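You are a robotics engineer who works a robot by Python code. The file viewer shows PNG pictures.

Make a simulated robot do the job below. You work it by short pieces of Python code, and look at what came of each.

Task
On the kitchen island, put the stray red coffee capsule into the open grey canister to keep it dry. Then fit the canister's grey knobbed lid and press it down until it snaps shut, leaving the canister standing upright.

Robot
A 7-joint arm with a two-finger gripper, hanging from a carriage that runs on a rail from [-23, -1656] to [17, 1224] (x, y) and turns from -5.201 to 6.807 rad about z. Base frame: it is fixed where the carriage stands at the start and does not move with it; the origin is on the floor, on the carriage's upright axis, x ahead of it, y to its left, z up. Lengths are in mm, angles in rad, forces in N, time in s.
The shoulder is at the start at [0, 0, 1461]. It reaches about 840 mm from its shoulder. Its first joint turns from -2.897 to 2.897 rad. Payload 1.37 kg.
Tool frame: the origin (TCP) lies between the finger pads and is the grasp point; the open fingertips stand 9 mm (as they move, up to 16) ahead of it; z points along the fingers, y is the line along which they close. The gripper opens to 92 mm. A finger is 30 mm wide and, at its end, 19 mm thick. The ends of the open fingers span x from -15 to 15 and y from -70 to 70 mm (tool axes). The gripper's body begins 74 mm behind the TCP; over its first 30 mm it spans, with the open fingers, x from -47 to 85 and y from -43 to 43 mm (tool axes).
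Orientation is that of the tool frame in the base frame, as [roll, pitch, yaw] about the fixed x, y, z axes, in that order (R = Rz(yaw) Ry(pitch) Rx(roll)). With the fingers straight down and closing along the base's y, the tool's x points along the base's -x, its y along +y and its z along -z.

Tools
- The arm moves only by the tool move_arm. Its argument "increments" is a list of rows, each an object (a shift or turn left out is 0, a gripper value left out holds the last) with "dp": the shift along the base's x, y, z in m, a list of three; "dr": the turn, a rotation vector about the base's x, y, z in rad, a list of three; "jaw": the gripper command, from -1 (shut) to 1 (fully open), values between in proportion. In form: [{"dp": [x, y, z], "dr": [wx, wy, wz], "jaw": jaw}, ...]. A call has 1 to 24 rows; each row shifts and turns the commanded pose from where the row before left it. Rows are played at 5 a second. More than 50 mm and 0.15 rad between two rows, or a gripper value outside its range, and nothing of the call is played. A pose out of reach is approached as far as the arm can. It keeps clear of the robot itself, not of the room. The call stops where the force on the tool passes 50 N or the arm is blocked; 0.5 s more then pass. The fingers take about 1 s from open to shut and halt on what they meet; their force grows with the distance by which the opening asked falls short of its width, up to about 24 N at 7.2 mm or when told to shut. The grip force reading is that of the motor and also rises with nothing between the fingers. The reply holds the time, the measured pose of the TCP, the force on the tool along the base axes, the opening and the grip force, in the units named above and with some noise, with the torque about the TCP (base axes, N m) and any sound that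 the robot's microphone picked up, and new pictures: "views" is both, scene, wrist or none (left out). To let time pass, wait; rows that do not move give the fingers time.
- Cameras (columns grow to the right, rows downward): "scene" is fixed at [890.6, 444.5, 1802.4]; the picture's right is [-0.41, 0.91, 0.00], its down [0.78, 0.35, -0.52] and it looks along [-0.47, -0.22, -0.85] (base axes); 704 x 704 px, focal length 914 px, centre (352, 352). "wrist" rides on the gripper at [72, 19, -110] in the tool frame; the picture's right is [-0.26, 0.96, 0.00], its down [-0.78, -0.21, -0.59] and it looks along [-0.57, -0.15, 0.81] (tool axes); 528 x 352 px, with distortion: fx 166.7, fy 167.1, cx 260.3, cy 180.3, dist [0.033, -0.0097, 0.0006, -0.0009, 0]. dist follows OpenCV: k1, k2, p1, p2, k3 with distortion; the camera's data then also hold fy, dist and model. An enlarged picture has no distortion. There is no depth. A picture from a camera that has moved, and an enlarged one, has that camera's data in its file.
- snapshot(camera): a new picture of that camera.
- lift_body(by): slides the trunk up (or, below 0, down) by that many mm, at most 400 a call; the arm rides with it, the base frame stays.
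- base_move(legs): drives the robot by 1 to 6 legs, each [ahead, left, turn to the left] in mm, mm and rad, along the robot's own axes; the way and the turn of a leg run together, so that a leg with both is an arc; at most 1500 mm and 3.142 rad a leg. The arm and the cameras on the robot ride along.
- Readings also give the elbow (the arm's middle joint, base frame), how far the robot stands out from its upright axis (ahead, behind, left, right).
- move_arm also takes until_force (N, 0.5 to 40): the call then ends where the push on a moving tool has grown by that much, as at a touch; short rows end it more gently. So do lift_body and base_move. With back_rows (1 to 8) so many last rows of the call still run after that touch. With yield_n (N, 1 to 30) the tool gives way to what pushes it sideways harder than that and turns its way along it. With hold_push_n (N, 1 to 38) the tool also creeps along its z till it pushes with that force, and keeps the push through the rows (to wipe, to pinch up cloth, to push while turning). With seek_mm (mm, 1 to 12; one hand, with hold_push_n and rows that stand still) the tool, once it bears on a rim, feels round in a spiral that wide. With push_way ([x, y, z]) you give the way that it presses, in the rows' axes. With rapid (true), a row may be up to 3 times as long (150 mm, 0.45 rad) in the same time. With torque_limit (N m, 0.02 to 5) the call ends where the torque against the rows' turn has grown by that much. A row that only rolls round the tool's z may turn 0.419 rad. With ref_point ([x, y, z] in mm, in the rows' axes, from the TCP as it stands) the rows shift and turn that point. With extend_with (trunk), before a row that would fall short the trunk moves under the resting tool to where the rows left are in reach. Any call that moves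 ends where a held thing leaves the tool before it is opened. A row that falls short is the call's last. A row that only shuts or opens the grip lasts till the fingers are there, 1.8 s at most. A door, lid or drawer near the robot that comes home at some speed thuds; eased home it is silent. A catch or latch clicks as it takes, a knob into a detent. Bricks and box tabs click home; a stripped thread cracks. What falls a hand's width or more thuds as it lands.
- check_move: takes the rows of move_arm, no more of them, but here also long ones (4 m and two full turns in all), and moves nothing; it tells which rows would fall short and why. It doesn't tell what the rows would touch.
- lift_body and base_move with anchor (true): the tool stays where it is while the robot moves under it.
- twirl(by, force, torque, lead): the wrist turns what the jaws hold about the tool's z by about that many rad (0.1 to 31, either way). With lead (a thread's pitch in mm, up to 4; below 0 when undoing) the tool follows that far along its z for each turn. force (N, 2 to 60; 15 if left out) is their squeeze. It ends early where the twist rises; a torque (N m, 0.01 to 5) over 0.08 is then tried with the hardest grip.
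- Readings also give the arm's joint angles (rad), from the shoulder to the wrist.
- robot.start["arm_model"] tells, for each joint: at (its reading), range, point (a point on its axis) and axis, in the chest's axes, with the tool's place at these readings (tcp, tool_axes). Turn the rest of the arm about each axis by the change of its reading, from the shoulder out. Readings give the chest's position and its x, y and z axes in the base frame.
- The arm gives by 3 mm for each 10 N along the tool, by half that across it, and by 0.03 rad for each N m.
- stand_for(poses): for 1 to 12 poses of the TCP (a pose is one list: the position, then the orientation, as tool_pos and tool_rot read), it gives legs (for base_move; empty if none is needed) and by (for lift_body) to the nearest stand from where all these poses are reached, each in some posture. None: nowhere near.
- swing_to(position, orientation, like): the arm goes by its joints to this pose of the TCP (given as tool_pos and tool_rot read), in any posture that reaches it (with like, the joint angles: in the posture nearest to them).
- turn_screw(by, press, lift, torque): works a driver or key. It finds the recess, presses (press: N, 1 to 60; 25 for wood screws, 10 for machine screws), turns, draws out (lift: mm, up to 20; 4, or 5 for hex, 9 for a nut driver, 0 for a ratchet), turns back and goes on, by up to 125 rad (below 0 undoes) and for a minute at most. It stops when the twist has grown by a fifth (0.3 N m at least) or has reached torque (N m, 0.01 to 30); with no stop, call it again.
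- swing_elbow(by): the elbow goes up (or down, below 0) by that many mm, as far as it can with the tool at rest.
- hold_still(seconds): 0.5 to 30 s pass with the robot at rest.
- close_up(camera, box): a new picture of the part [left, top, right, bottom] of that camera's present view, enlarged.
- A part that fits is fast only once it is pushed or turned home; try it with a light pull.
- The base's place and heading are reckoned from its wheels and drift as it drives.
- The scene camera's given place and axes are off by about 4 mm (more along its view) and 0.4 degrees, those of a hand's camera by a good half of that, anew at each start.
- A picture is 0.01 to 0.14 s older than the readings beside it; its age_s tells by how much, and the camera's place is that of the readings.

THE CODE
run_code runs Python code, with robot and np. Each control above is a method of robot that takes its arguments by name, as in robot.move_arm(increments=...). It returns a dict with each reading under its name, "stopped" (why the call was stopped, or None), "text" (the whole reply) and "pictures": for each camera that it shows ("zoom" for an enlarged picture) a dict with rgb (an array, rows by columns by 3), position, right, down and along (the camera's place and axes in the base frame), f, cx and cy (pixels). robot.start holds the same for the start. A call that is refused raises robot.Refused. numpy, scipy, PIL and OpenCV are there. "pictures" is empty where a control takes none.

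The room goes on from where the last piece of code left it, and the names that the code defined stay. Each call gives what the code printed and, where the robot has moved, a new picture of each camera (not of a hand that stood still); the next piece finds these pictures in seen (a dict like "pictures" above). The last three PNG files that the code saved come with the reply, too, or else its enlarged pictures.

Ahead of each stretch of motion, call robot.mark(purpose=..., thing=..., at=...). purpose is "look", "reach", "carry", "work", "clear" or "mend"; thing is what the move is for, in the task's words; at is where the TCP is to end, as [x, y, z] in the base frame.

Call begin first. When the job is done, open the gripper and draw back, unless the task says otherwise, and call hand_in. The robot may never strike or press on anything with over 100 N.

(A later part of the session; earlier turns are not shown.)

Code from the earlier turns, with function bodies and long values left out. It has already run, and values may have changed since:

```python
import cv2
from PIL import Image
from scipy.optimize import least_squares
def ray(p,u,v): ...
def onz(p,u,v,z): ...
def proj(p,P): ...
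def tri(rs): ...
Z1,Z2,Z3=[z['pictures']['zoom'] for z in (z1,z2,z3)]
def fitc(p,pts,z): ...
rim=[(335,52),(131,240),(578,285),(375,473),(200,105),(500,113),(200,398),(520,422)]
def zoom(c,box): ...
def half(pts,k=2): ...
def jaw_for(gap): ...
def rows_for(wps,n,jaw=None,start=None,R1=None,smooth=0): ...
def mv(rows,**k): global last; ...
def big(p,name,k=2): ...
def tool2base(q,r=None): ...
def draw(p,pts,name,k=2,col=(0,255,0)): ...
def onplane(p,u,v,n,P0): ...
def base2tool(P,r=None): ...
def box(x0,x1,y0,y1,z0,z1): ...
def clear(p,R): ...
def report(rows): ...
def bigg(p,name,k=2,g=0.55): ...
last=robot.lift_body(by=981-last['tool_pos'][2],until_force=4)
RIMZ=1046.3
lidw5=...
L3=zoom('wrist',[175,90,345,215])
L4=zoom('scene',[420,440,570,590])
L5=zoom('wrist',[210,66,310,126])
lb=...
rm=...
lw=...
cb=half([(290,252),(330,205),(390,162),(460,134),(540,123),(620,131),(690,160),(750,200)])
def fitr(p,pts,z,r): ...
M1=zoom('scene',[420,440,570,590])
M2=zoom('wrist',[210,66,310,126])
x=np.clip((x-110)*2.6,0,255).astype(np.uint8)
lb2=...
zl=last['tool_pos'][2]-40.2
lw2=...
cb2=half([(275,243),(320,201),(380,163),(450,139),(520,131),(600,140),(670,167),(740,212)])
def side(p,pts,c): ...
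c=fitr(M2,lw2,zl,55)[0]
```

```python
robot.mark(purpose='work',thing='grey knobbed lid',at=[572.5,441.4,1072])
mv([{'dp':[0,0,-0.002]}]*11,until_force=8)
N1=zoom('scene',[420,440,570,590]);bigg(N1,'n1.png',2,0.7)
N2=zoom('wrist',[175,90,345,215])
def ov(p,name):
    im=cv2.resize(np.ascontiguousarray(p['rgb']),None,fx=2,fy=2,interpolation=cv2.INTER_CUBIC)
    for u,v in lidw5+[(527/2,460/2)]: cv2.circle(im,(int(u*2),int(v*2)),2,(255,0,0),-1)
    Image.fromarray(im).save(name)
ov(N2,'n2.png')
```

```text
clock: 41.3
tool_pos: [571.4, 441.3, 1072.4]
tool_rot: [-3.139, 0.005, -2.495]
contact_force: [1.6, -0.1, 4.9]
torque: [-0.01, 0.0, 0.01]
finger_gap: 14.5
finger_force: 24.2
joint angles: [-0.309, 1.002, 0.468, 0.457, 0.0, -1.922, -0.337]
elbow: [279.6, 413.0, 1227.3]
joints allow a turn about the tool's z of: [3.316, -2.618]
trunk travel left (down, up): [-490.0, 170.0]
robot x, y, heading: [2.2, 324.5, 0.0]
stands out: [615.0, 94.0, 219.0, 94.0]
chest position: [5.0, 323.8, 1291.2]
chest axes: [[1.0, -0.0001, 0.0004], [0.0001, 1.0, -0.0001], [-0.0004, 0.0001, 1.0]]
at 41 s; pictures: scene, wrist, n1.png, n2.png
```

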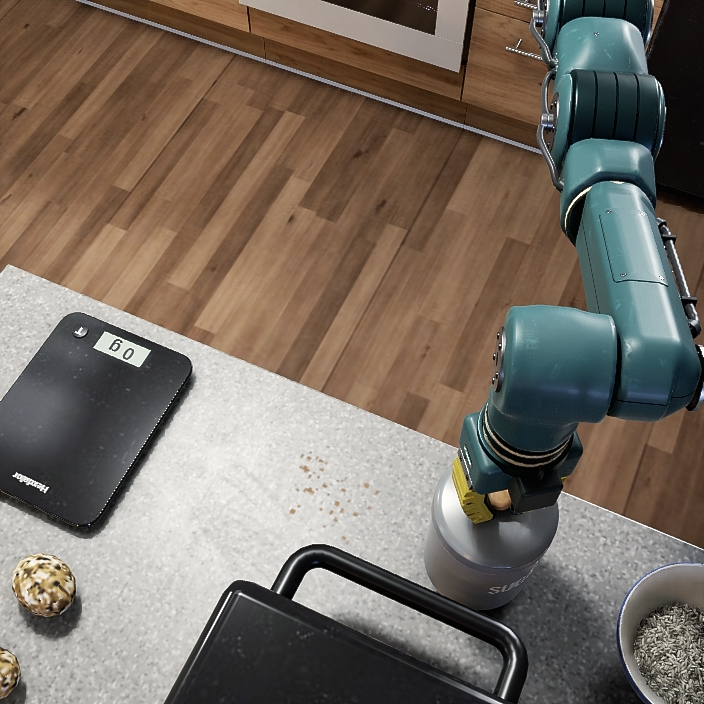

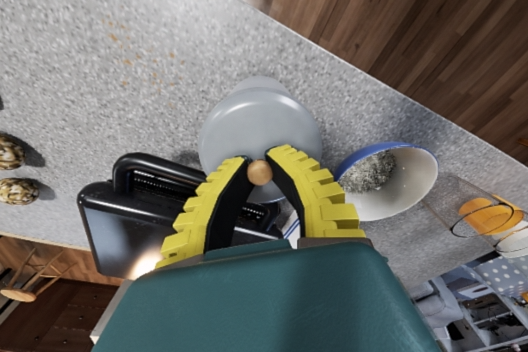

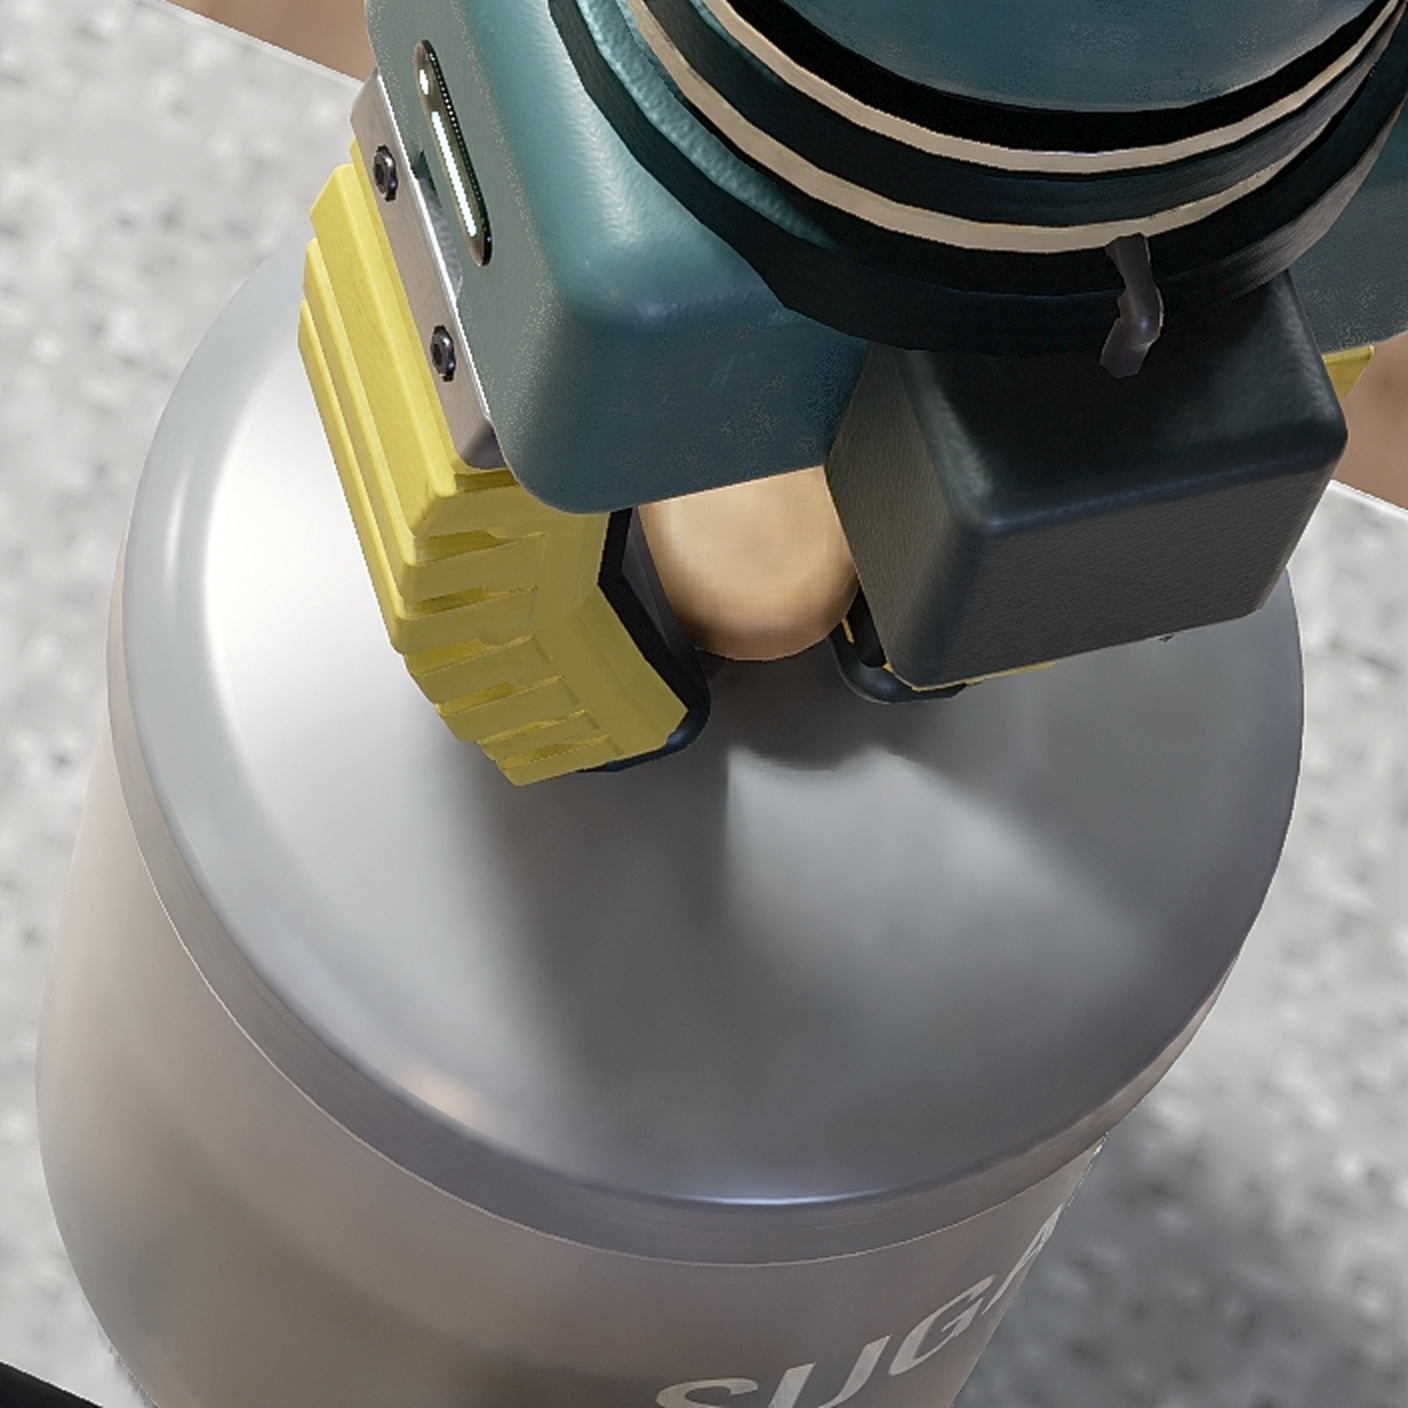

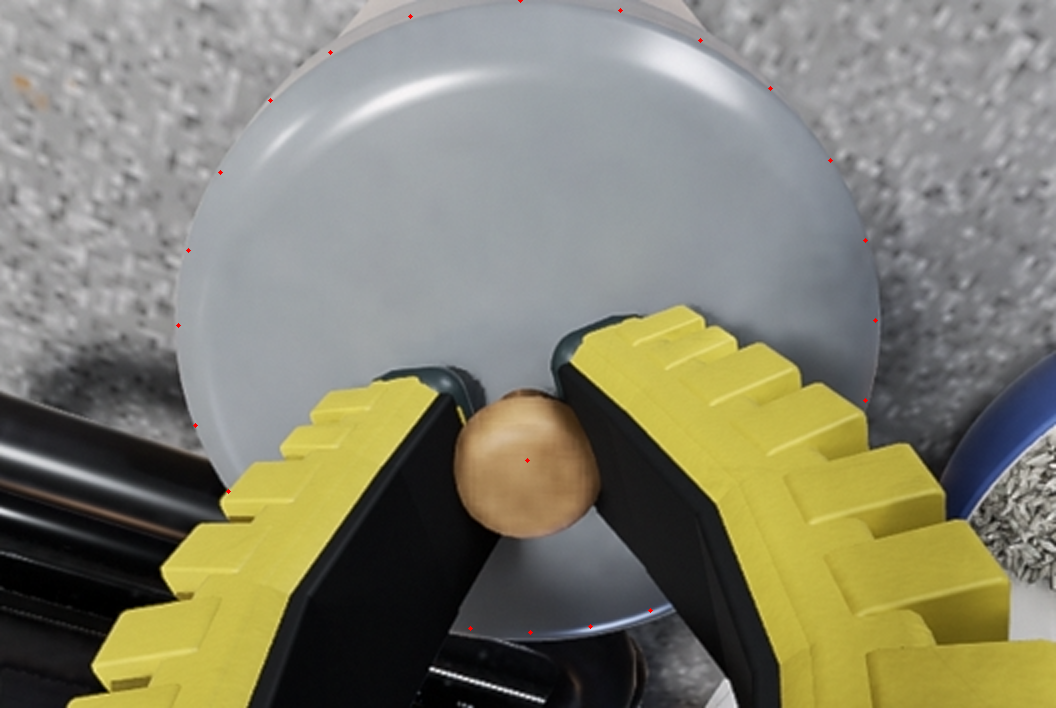

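```python
robot.mark(purpose='work',thing='grey knobbed lid',at=[571.5,441.3,1066])
mv([{'dp':[0,0,-0.0015]}]*10+[{},{}],until_force=28)
O1=zoom('scene',[420,440,570,590]);bigg(O1,'o1.png',2,0.7)
O2=zoom('wrist',[175,90,345,215]);ov(O2,'o2.png')
```

```text
clock: 43.8
tool_pos: [573.9, 441.6, 1069.6]
tool_rot: [-3.134, 0.009, -2.497]
contact_force: [-7.6, -5.8, 26.2]
mean force: [-8.2, -4.08, 26.41]
torque: [-0.09, 0.17, 0.0]
finger_gap: 16.1
finger_force: 22.1
joint angles: [-0.309, 0.995, 0.468, 0.463, -0.003, -1.913, -0.335]
elbow: [281.1, 410.4, 1224.8]
joints allow a turn about the tool's z of: [3.316, -2.618]
trunk travel left (down, up): [-490.0, 170.0]
robot x, y, heading: [2.2, 324.5, 0.0]
stands out: [615.0, 94.0, 219.0, 94.0]
chest position: [5.6, 323.4, 1290.9]
chest axes: [[1.0, 0.0, 0.0008], [0.0, 1.0, -0.0001], [-0.0008, 0.0001, 1.0]]
heard: snap
at 44 s; pictures: scene, wrist, o1.png, o2.png
```

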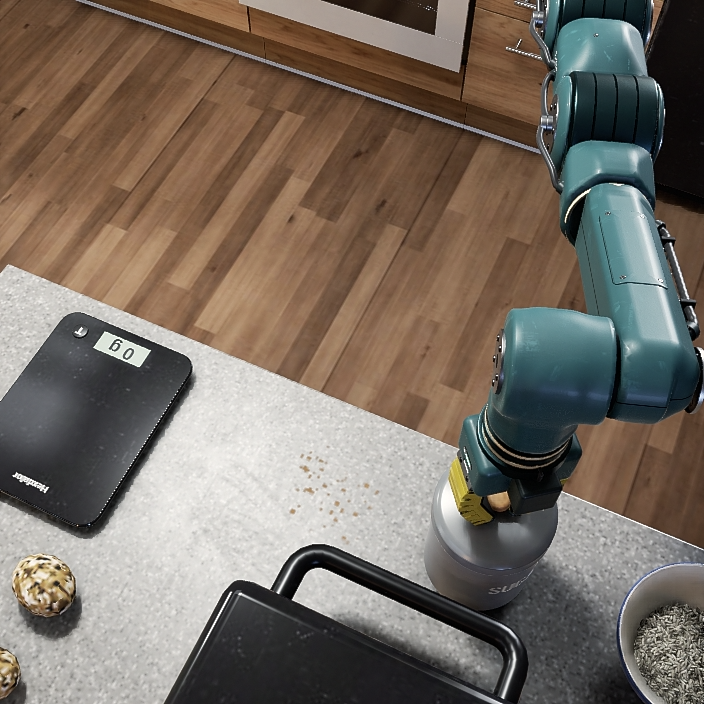

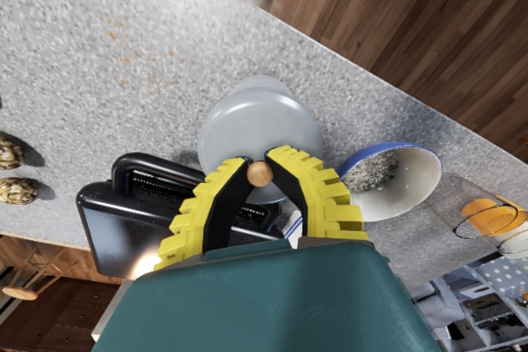

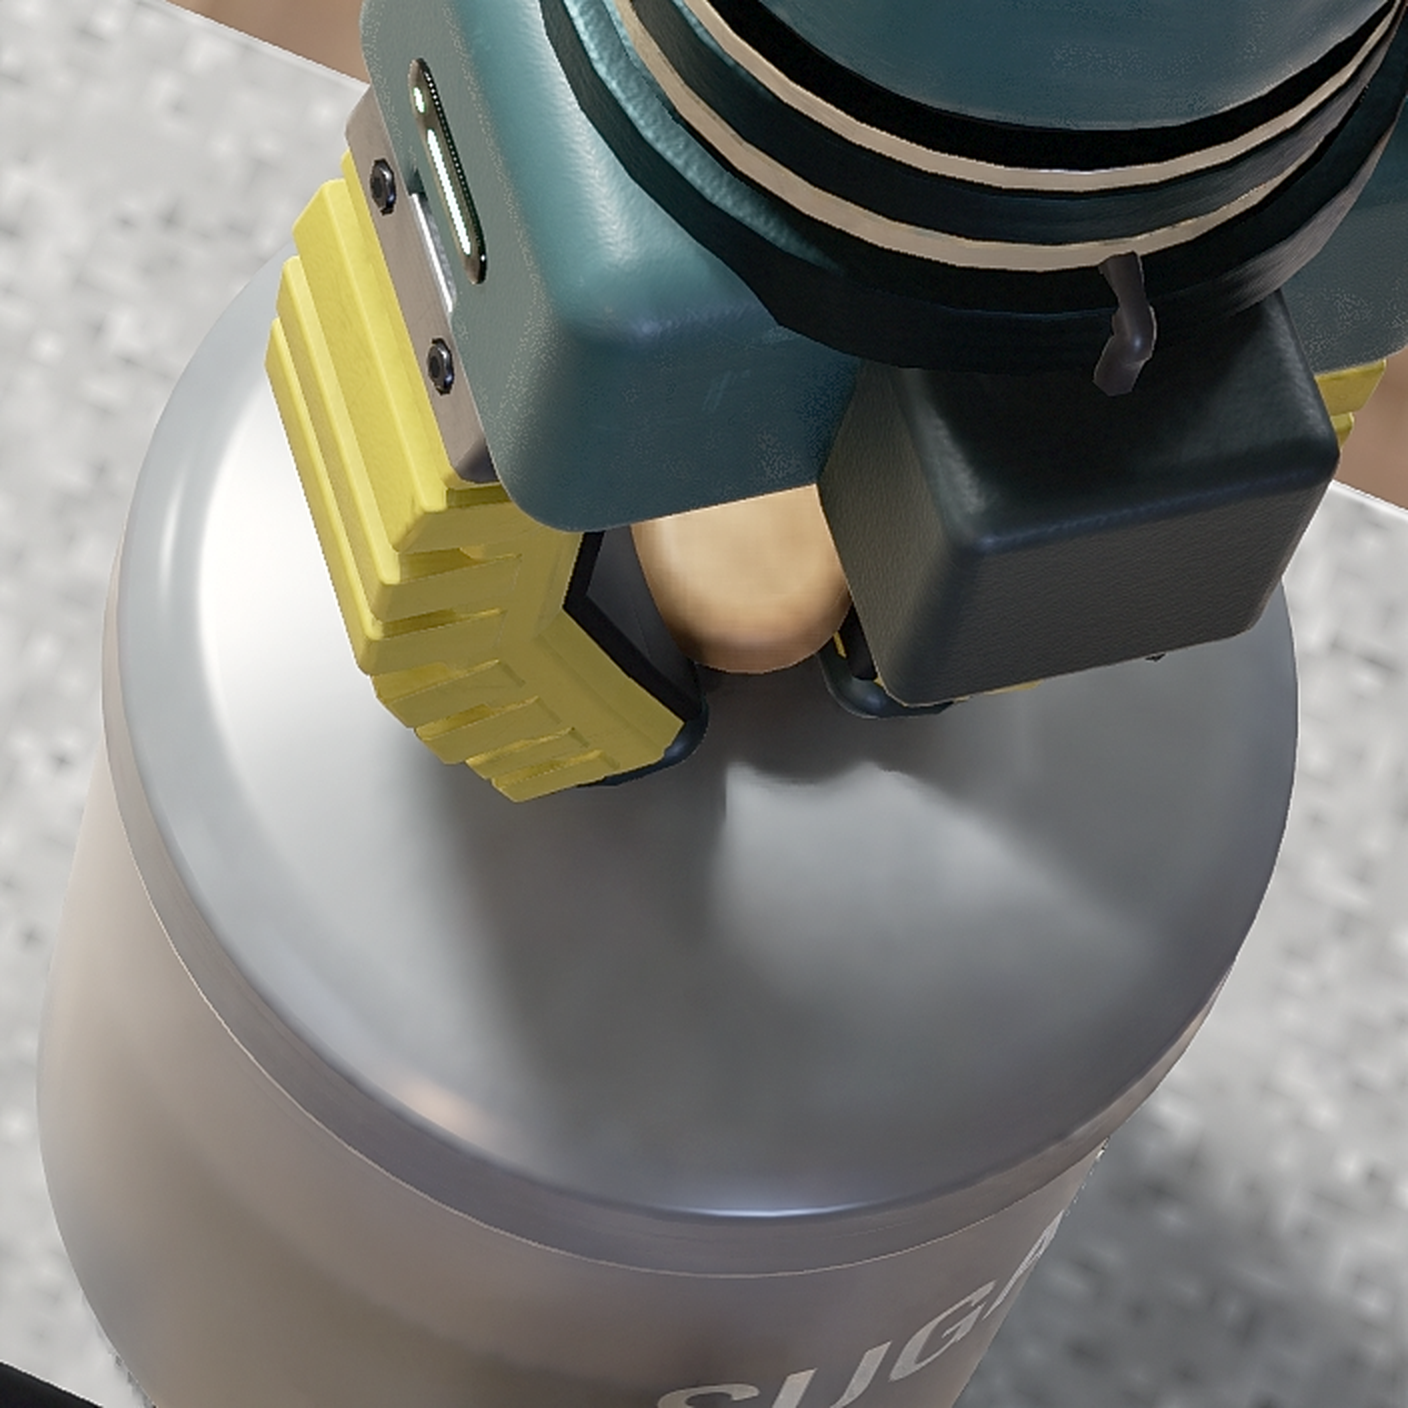

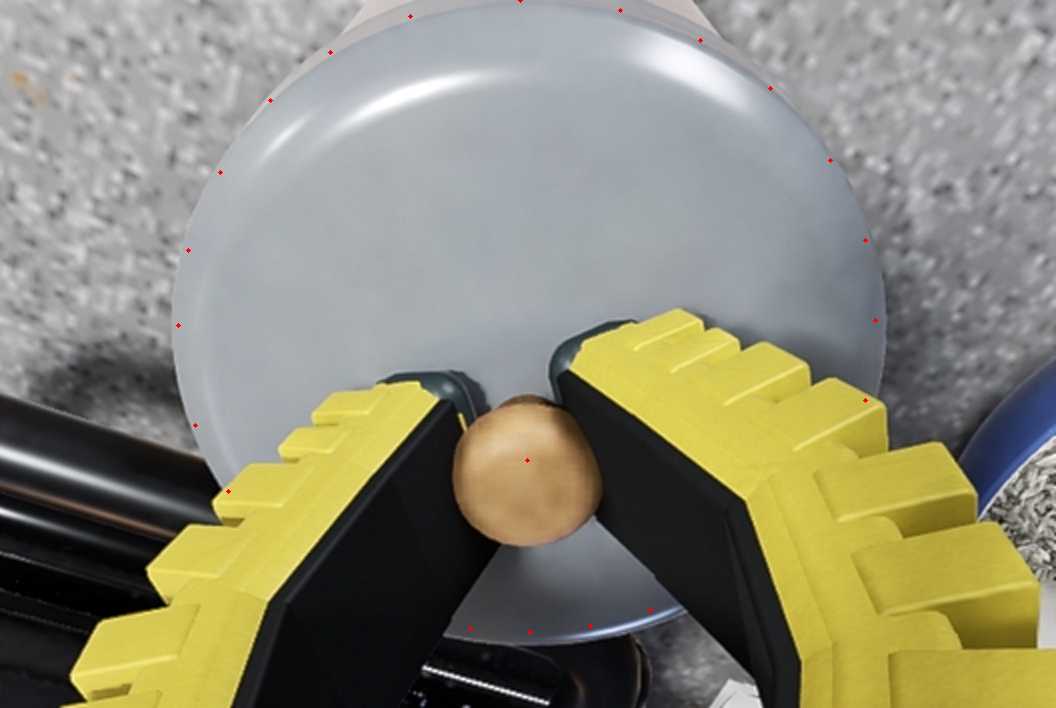

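```python
P0=zoom('scene',[410,450,580,620])
robot.mark(purpose='work',thing='grey knobbed lid',at=[572,441.3,1076])
mv([{'dp':[0,0,0.004]}]*4+[{'dp':[0,0,0.002]}]*3+[{},{},{}])
P1=zoom('scene',[410,450,580,620])
P2=zoom('wrist',[175,90,345,215]);ov(P2,'p2.png')
Image.fromarray(np.hstack([P0['rgb'],P1['rgb']])).save('p1.png')
def shift(A,B,bx):
    l,t,r_,b_=bx
    a_=cv2.cvtColor(A['rgb'],cv2.COLOR_RGB2GRAY);b2=cv2.cvtColor(B['rgb'],cv2.COLOR_RGB2GRAY)
    m=cv2.matchTemplate(b2[t-25:b_+25,l-25:r_+25],a_[t:b_,l:r_],cv2.TM_CCOEFF_NORMED)
    _,s,_,loc=cv2.minMaxLoc(m);return loc[0]-25,loc[1]-25,round(s,2)
print('lettering moved',shift(P0,P1,(320,520,470,600)))
```

```text
clock: 45.9
tool_pos: [570.8, 440.7, 1075.6]
tool_rot: [3.141, 0.0, -2.495]
contact_force: [-0.7, -0.2, -0.4]
mean force: [-0.11, 0.15, -0.29]
torque: [0.03, 0.01, -0.02]
finger_gap: 14.6
finger_force: 23.6
joint angles: [-0.307, 1.014, 0.466, 0.45, 0.002, -1.929, -0.337]
elbow: [280.2, 411.2, 1229.2]
joints allow a turn about the tool's z of: [3.316, -2.618]
trunk travel left (down, up): [-490.0, 170.0]
robot x, y, heading: [2.2, 324.5, 0.0]
stands out: [614.0, 94.0, 219.0, 94.0]
chest position: [4.9, 324.5, 1290.5]
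chest axes: [[1.0, 0.0, 0.0], [0.0, 1.0, 0.0], [0.0, 0.0, 1.0]]
heard: pop
lettering moved (0, -3, 0.95)
at 46 s; pictures: scene, wrist, p2.png, p1.png
```

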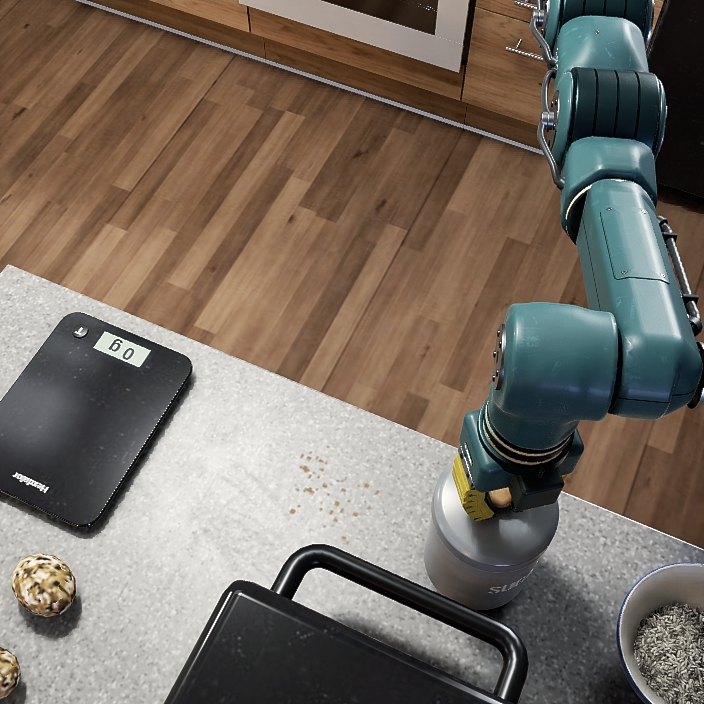

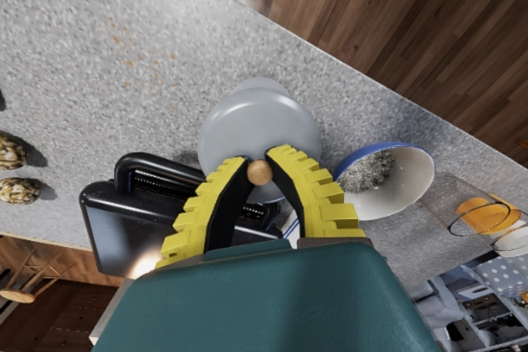

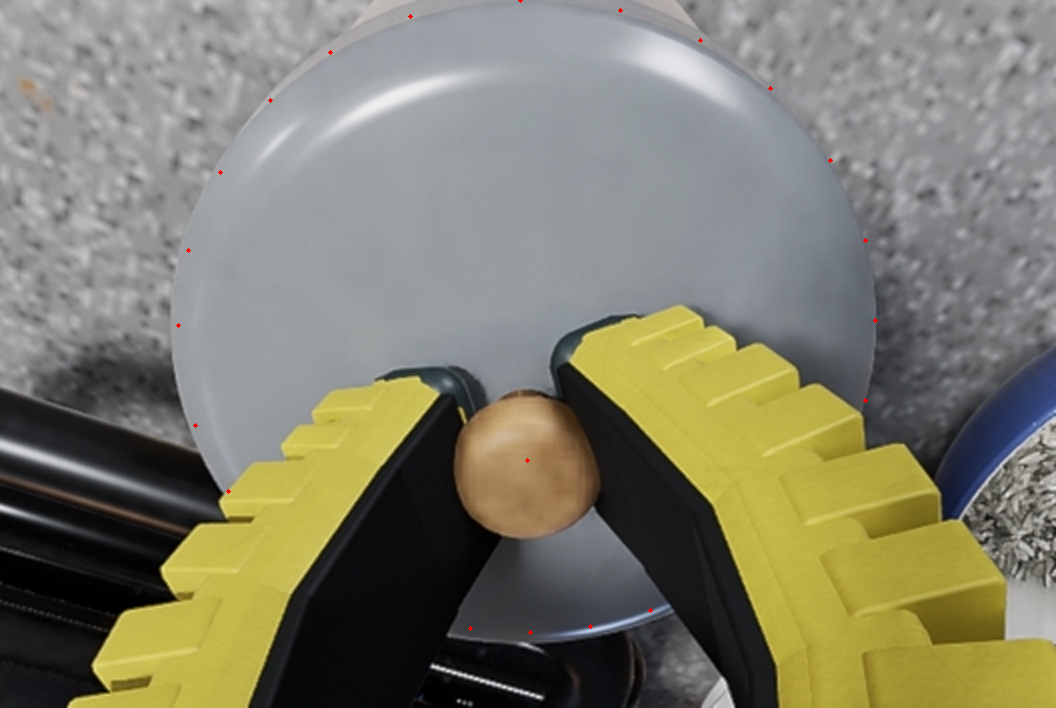

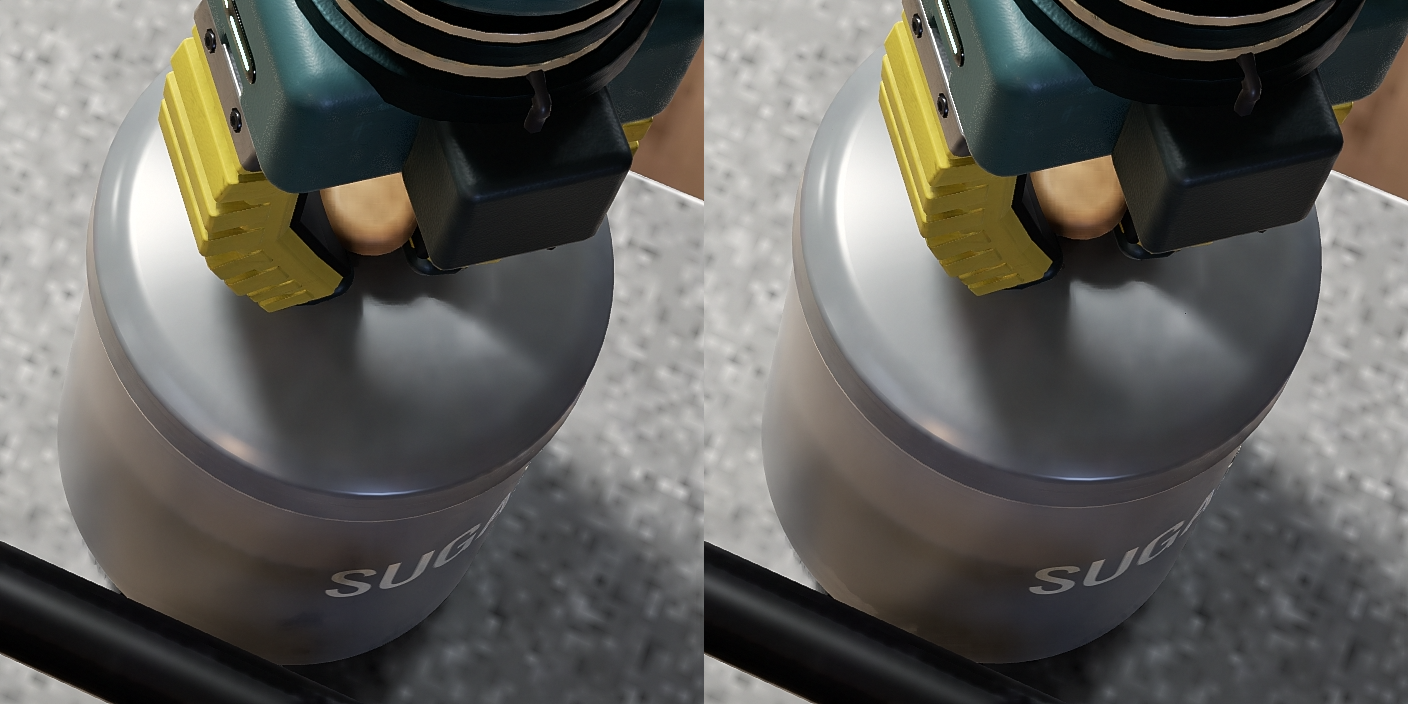

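```python
robot.mark(purpose='mend',thing='grey knobbed lid',at=[571.5,441,1093])
mv([{'dp':[0,0,0.005]},{'dp':[0,0,0.008]},{'dp':[0,0,0.005]}])
Q1=zoom('scene',[420,440,570,590]);bigg(Q1,'q1.png',2,0.7)
Q2=zoom('wrist',[210,66,310,126])
x=Q2['rgb'].astype(float);x=np.clip((x-110)*2.6,0,255).astype(np.uint8)
Image.fromarray(x).resize((1056,708),Image.LANCZOS).save('q2.png')
Q3=zoom('wrist',[175,90,345,215]);ov(Q3,'q3.png')
```

```text
clock: 47.0
tool_pos: [571.1, 442.0, 1092.7]
tool_rot: [3.141, 0.0, -2.495]
contact_force: [-0.6, 0.1, -0.9]
torque: [-0.03, 0.01, 0.0]
finger_gap: 14.6
finger_force: 23.2
joint angles: [-0.309, 1.052, 0.463, 0.438, 0.002, -1.951, -0.337]
elbow: [283.9, 411.5, 1242.5]
joints allow a turn about the tool's z of: [3.316, -2.618]
trunk travel left (down, up): [-490.0, 170.0]
robot x, y, heading: [2.2, 324.5, 0.0]
stands out: [615.0, 94.0, 219.0, 94.0]
chest position: [4.9, 324.5, 1290.5]
chest axes: [[1.0, 0.0, 0.0], [0.0, 1.0, 0.0], [0.0, 0.0, 1.0]]
at 47 s; pictures: scene, wrist, q1.png, q2.png, q3.png
```

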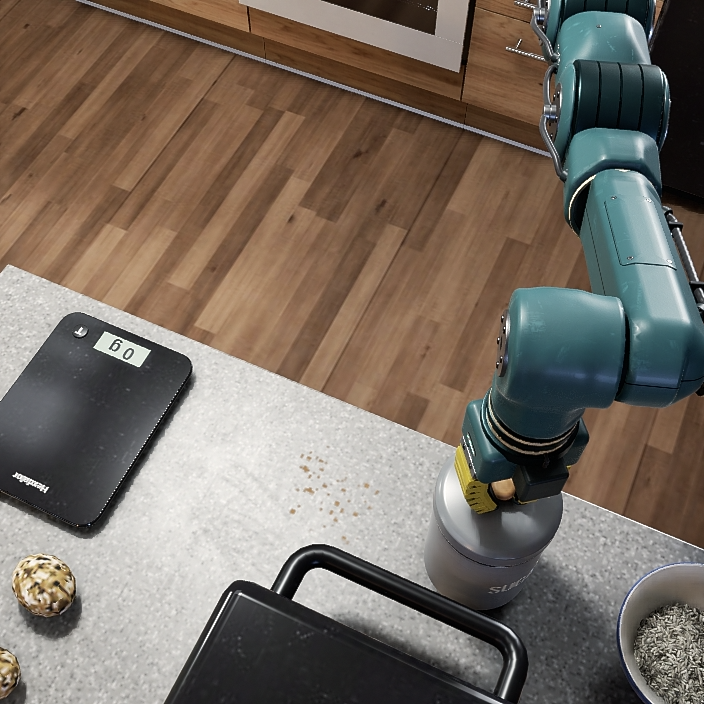

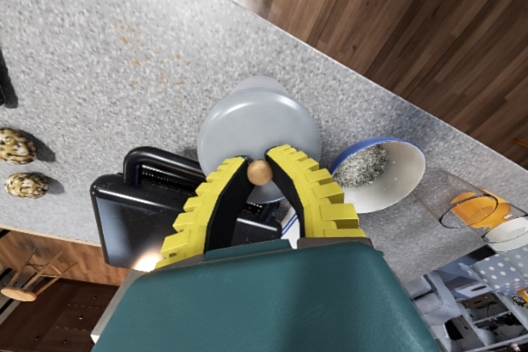

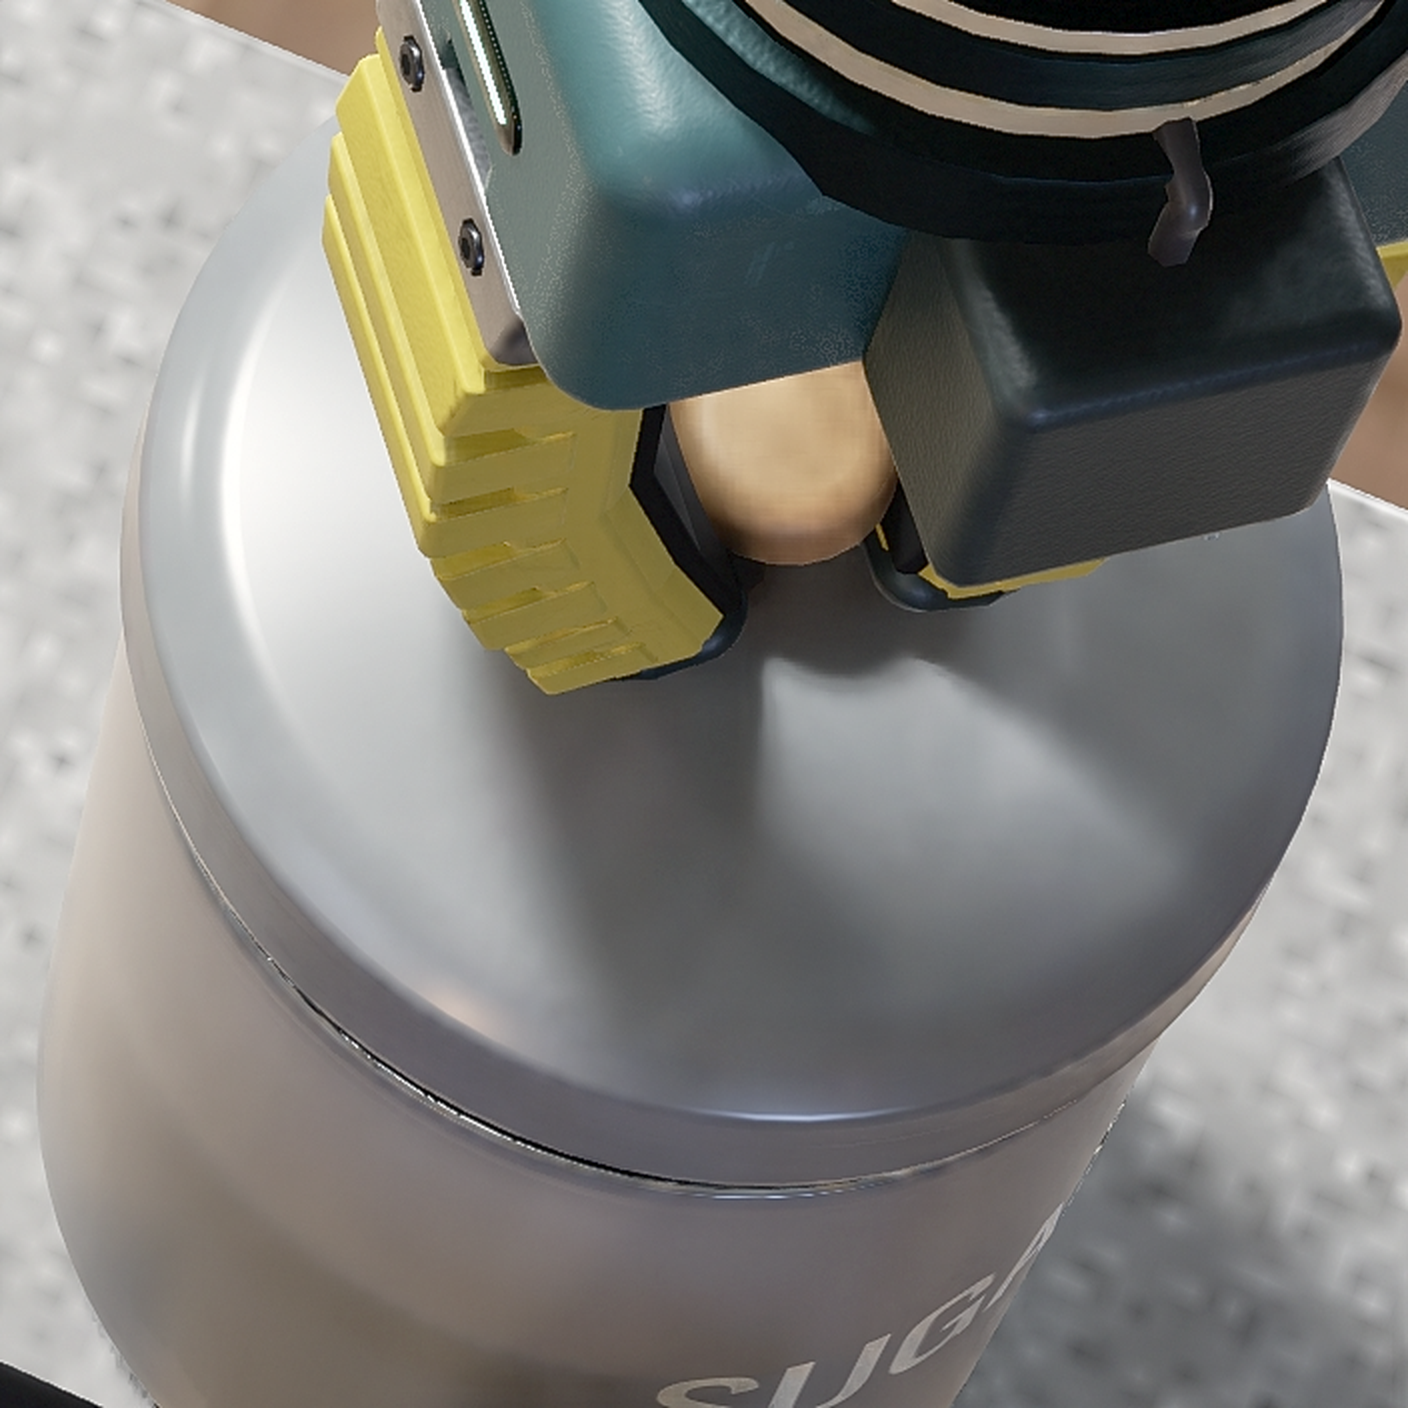

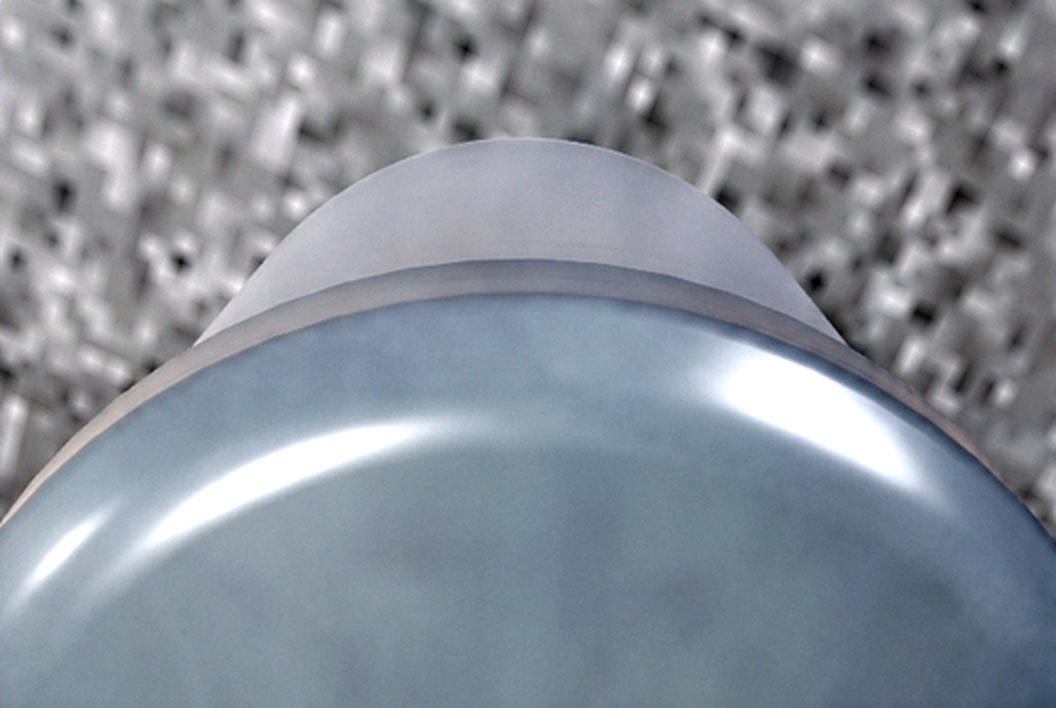

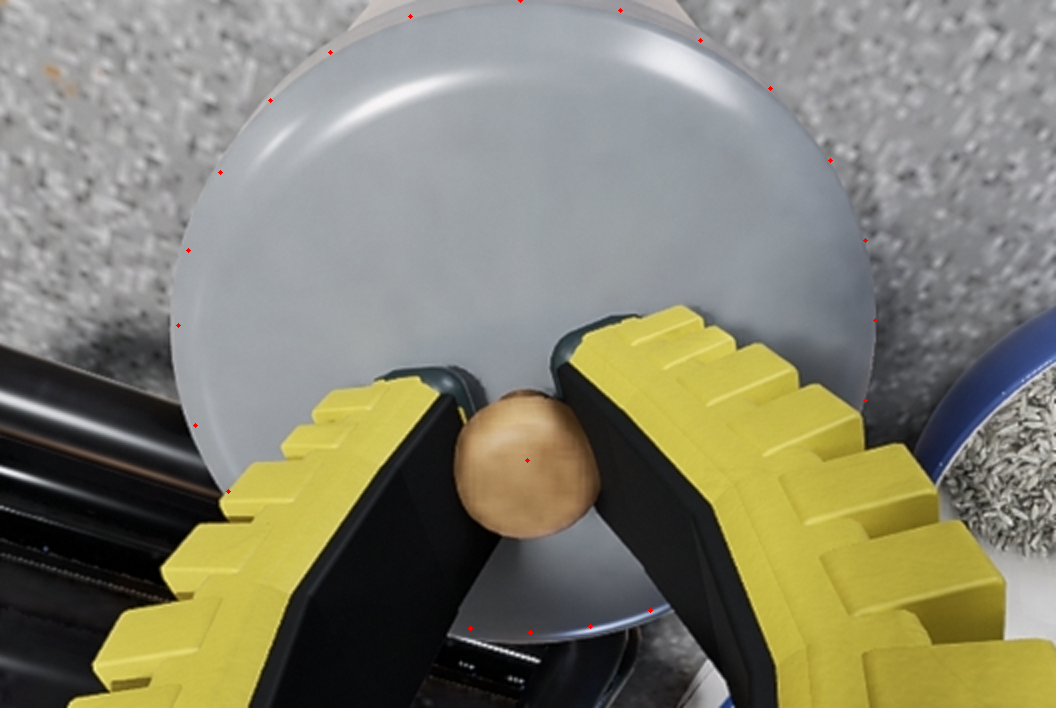

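```python
lb3=half([(120,580),(130,690),(165,795),(215,885),(280,968),(360,1043),(450,1105),(550,1150),(650,1176),(770,1187),(870,1179),(960,1155),(1050,1116),(1130,1062),(1200,990)])
c=fitr(Q1,lb3,last['tool_pos'][2]-38.5,55);print(c)
assert np.linalg.norm(c[0]-[565.8,434.9])<1.5
robot.mark(purpose='work',thing='grey knobbed lid',at=[571.5,441.3,1067])
mv([{'dp':[0,0,-0.003]}]*8+[{'dp':[-0.0002,-0.0001,-0.0019]}]*10+[{},{},{}],until_force=36)
R1_=zoom('scene',[420,440,570,590]);bigg(R1_,'r1.png',2,0.7)
R2_=zoom('wrist',[175,90,345,215]);ov(R2_,'r2.png')
```

```text
(array([565. , 434.5]), np.float64(0.26))
clock: 51.3
tool_pos: [572.4, 440.0, 1069.2]
tool_rot: [-3.135, 0.011, -2.497]
contact_force: [-5.4, -0.5, 30.1]
mean force: [-6.22, -0.7, 30.5]
torque: [-0.11, 0.18, -0.02]
finger_gap: 15.6
finger_force: 22.3
joint angles: [-0.309, 0.979, 0.48, 0.473, -0.002, -1.918, -0.337]
elbow: [279.5, 410.7, 1218.8]
joints allow a turn about the tool's z of: [3.316, -2.618]
trunk travel left (down, up): [-490.0, 170.0]
robot x, y, heading: [2.2, 324.5, 0.0]
stands out: [615.0, 94.0, 218.0, 94.0]
chest position: [5.7, 323.5, 1291.3]
chest axes: [[1.0, 0.0, 0.0012], [0.0, 1.0, 0.0003], [-0.0012, -0.0003, 1.0]]
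heard: snap
at 51 s; pictures: scene, wrist, r1.png, r2.png
```

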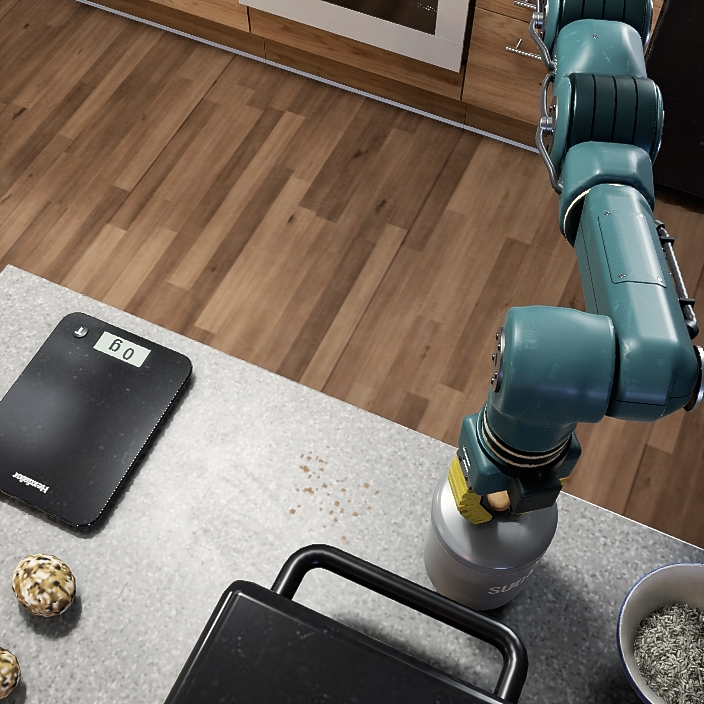

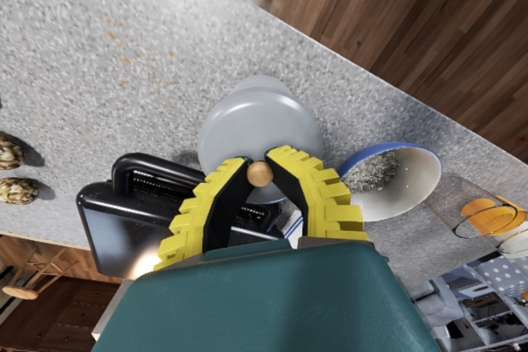

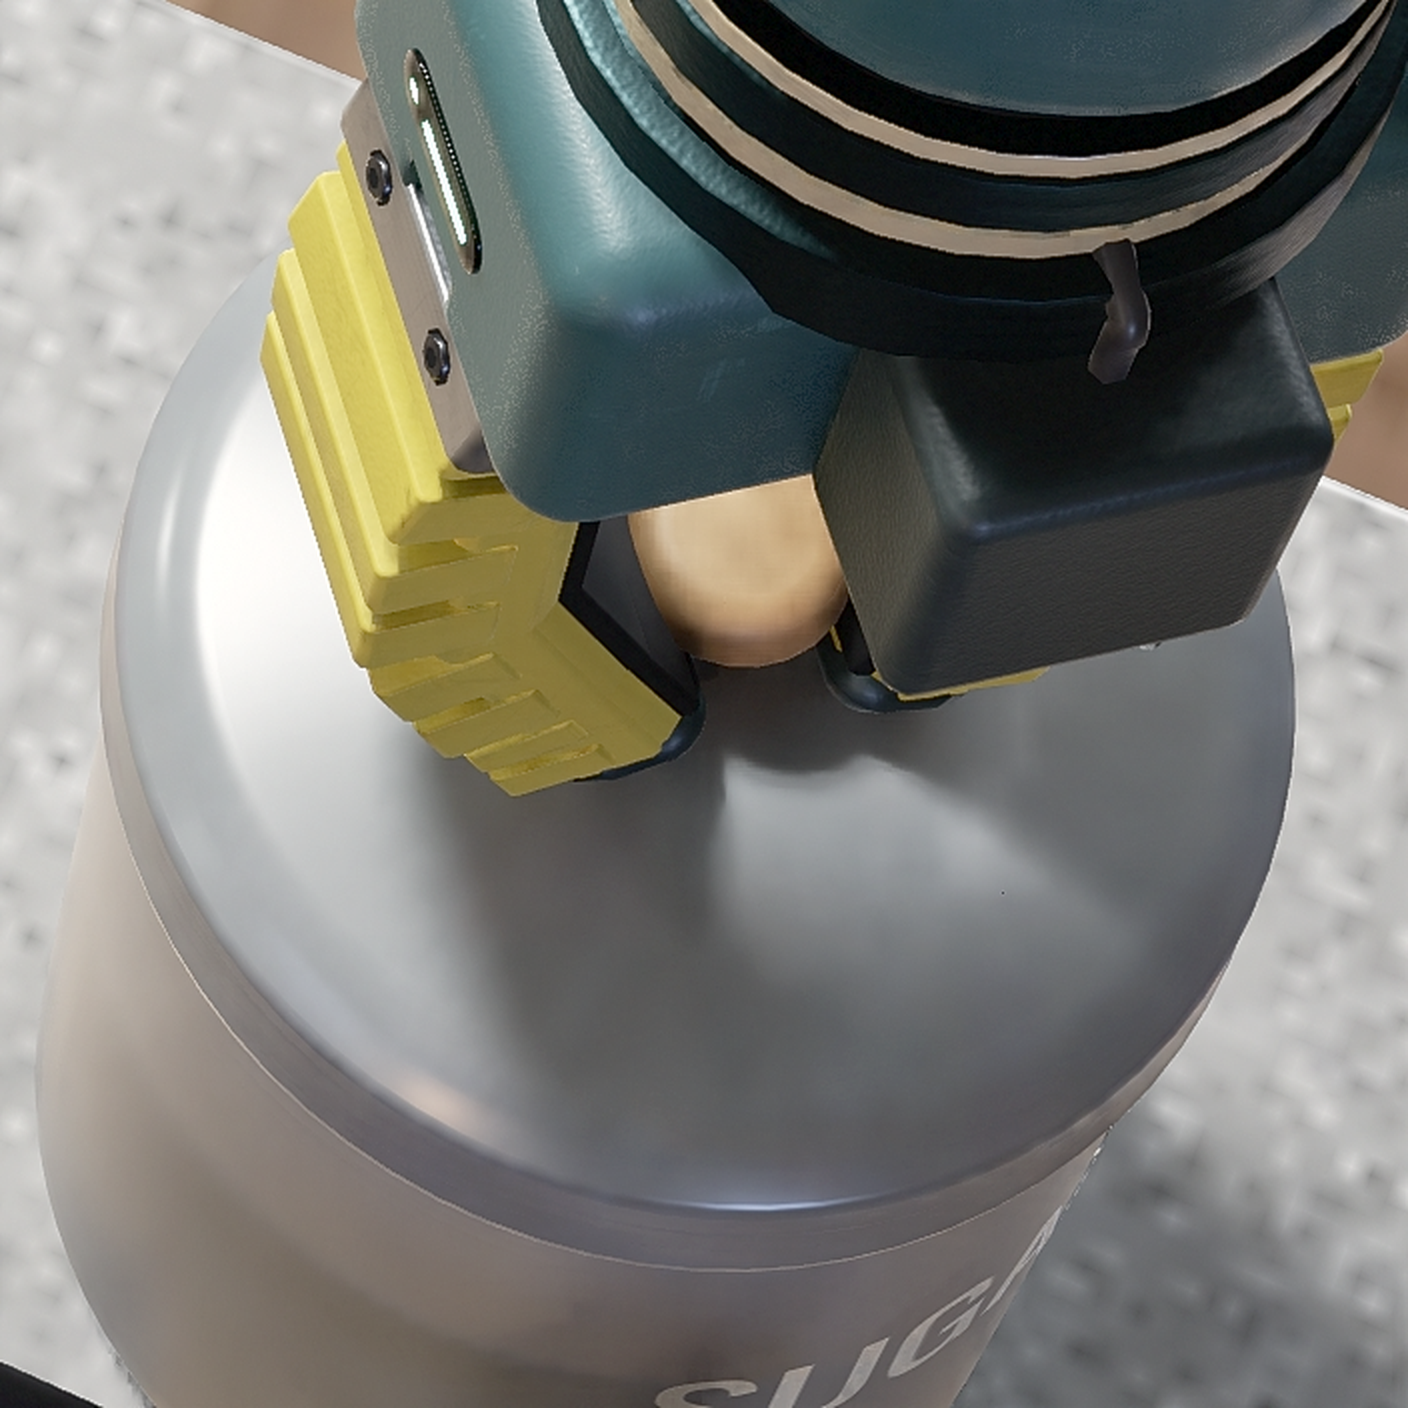

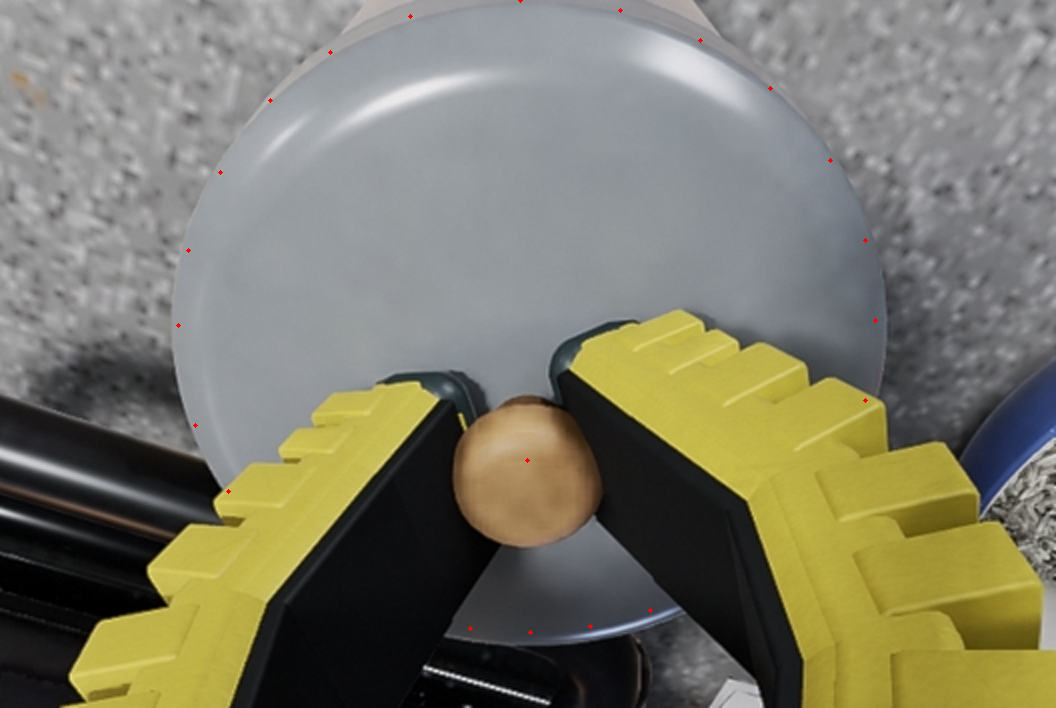

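```python
robot.mark(purpose='work',thing='grey knobbed lid',at=[571.5,440.5,1071])
mv([{'dp':[0.0003,0.00012,0.003]}]*5+[{},{},{}])
S1=zoom('scene',[420,440,570,590]);bigg(S1,'s1.png',2,0.7)
```

```text
clock: 53.0
tool_pos: [571.8, 439.9, 1070.3]
tool_rot: [-3.141, 0.01, -2.496]
contact_force: [2.1, 0.3, 7.6]
mean force: [1.82, -0.65, 6.61]
torque: [0.05, -0.02, -0.02]
finger_gap: 15.5
finger_force: 23.1
joint angles: [-0.307, 0.991, 0.473, 0.463, 0.002, -1.918, -0.337]
elbow: [275.6, 412.1, 1223.6]
joints allow a turn about the tool's z of: [3.316, -2.618]
trunk travel left (down, up): [-490.0, 170.0]
robot x, y, heading: [2.2, 324.5, 0.0]
stands out: [615.0, 94.0, 218.0, 94.0]
chest position: [5.2, 323.3, 1291.2]
chest axes: [[1.0, 0.0, 0.0006], [0.0, 1.0, 0.0], [-0.0006, 0.0, 1.0]]
at 53 s; pictures: scene, wrist, s1.png
```

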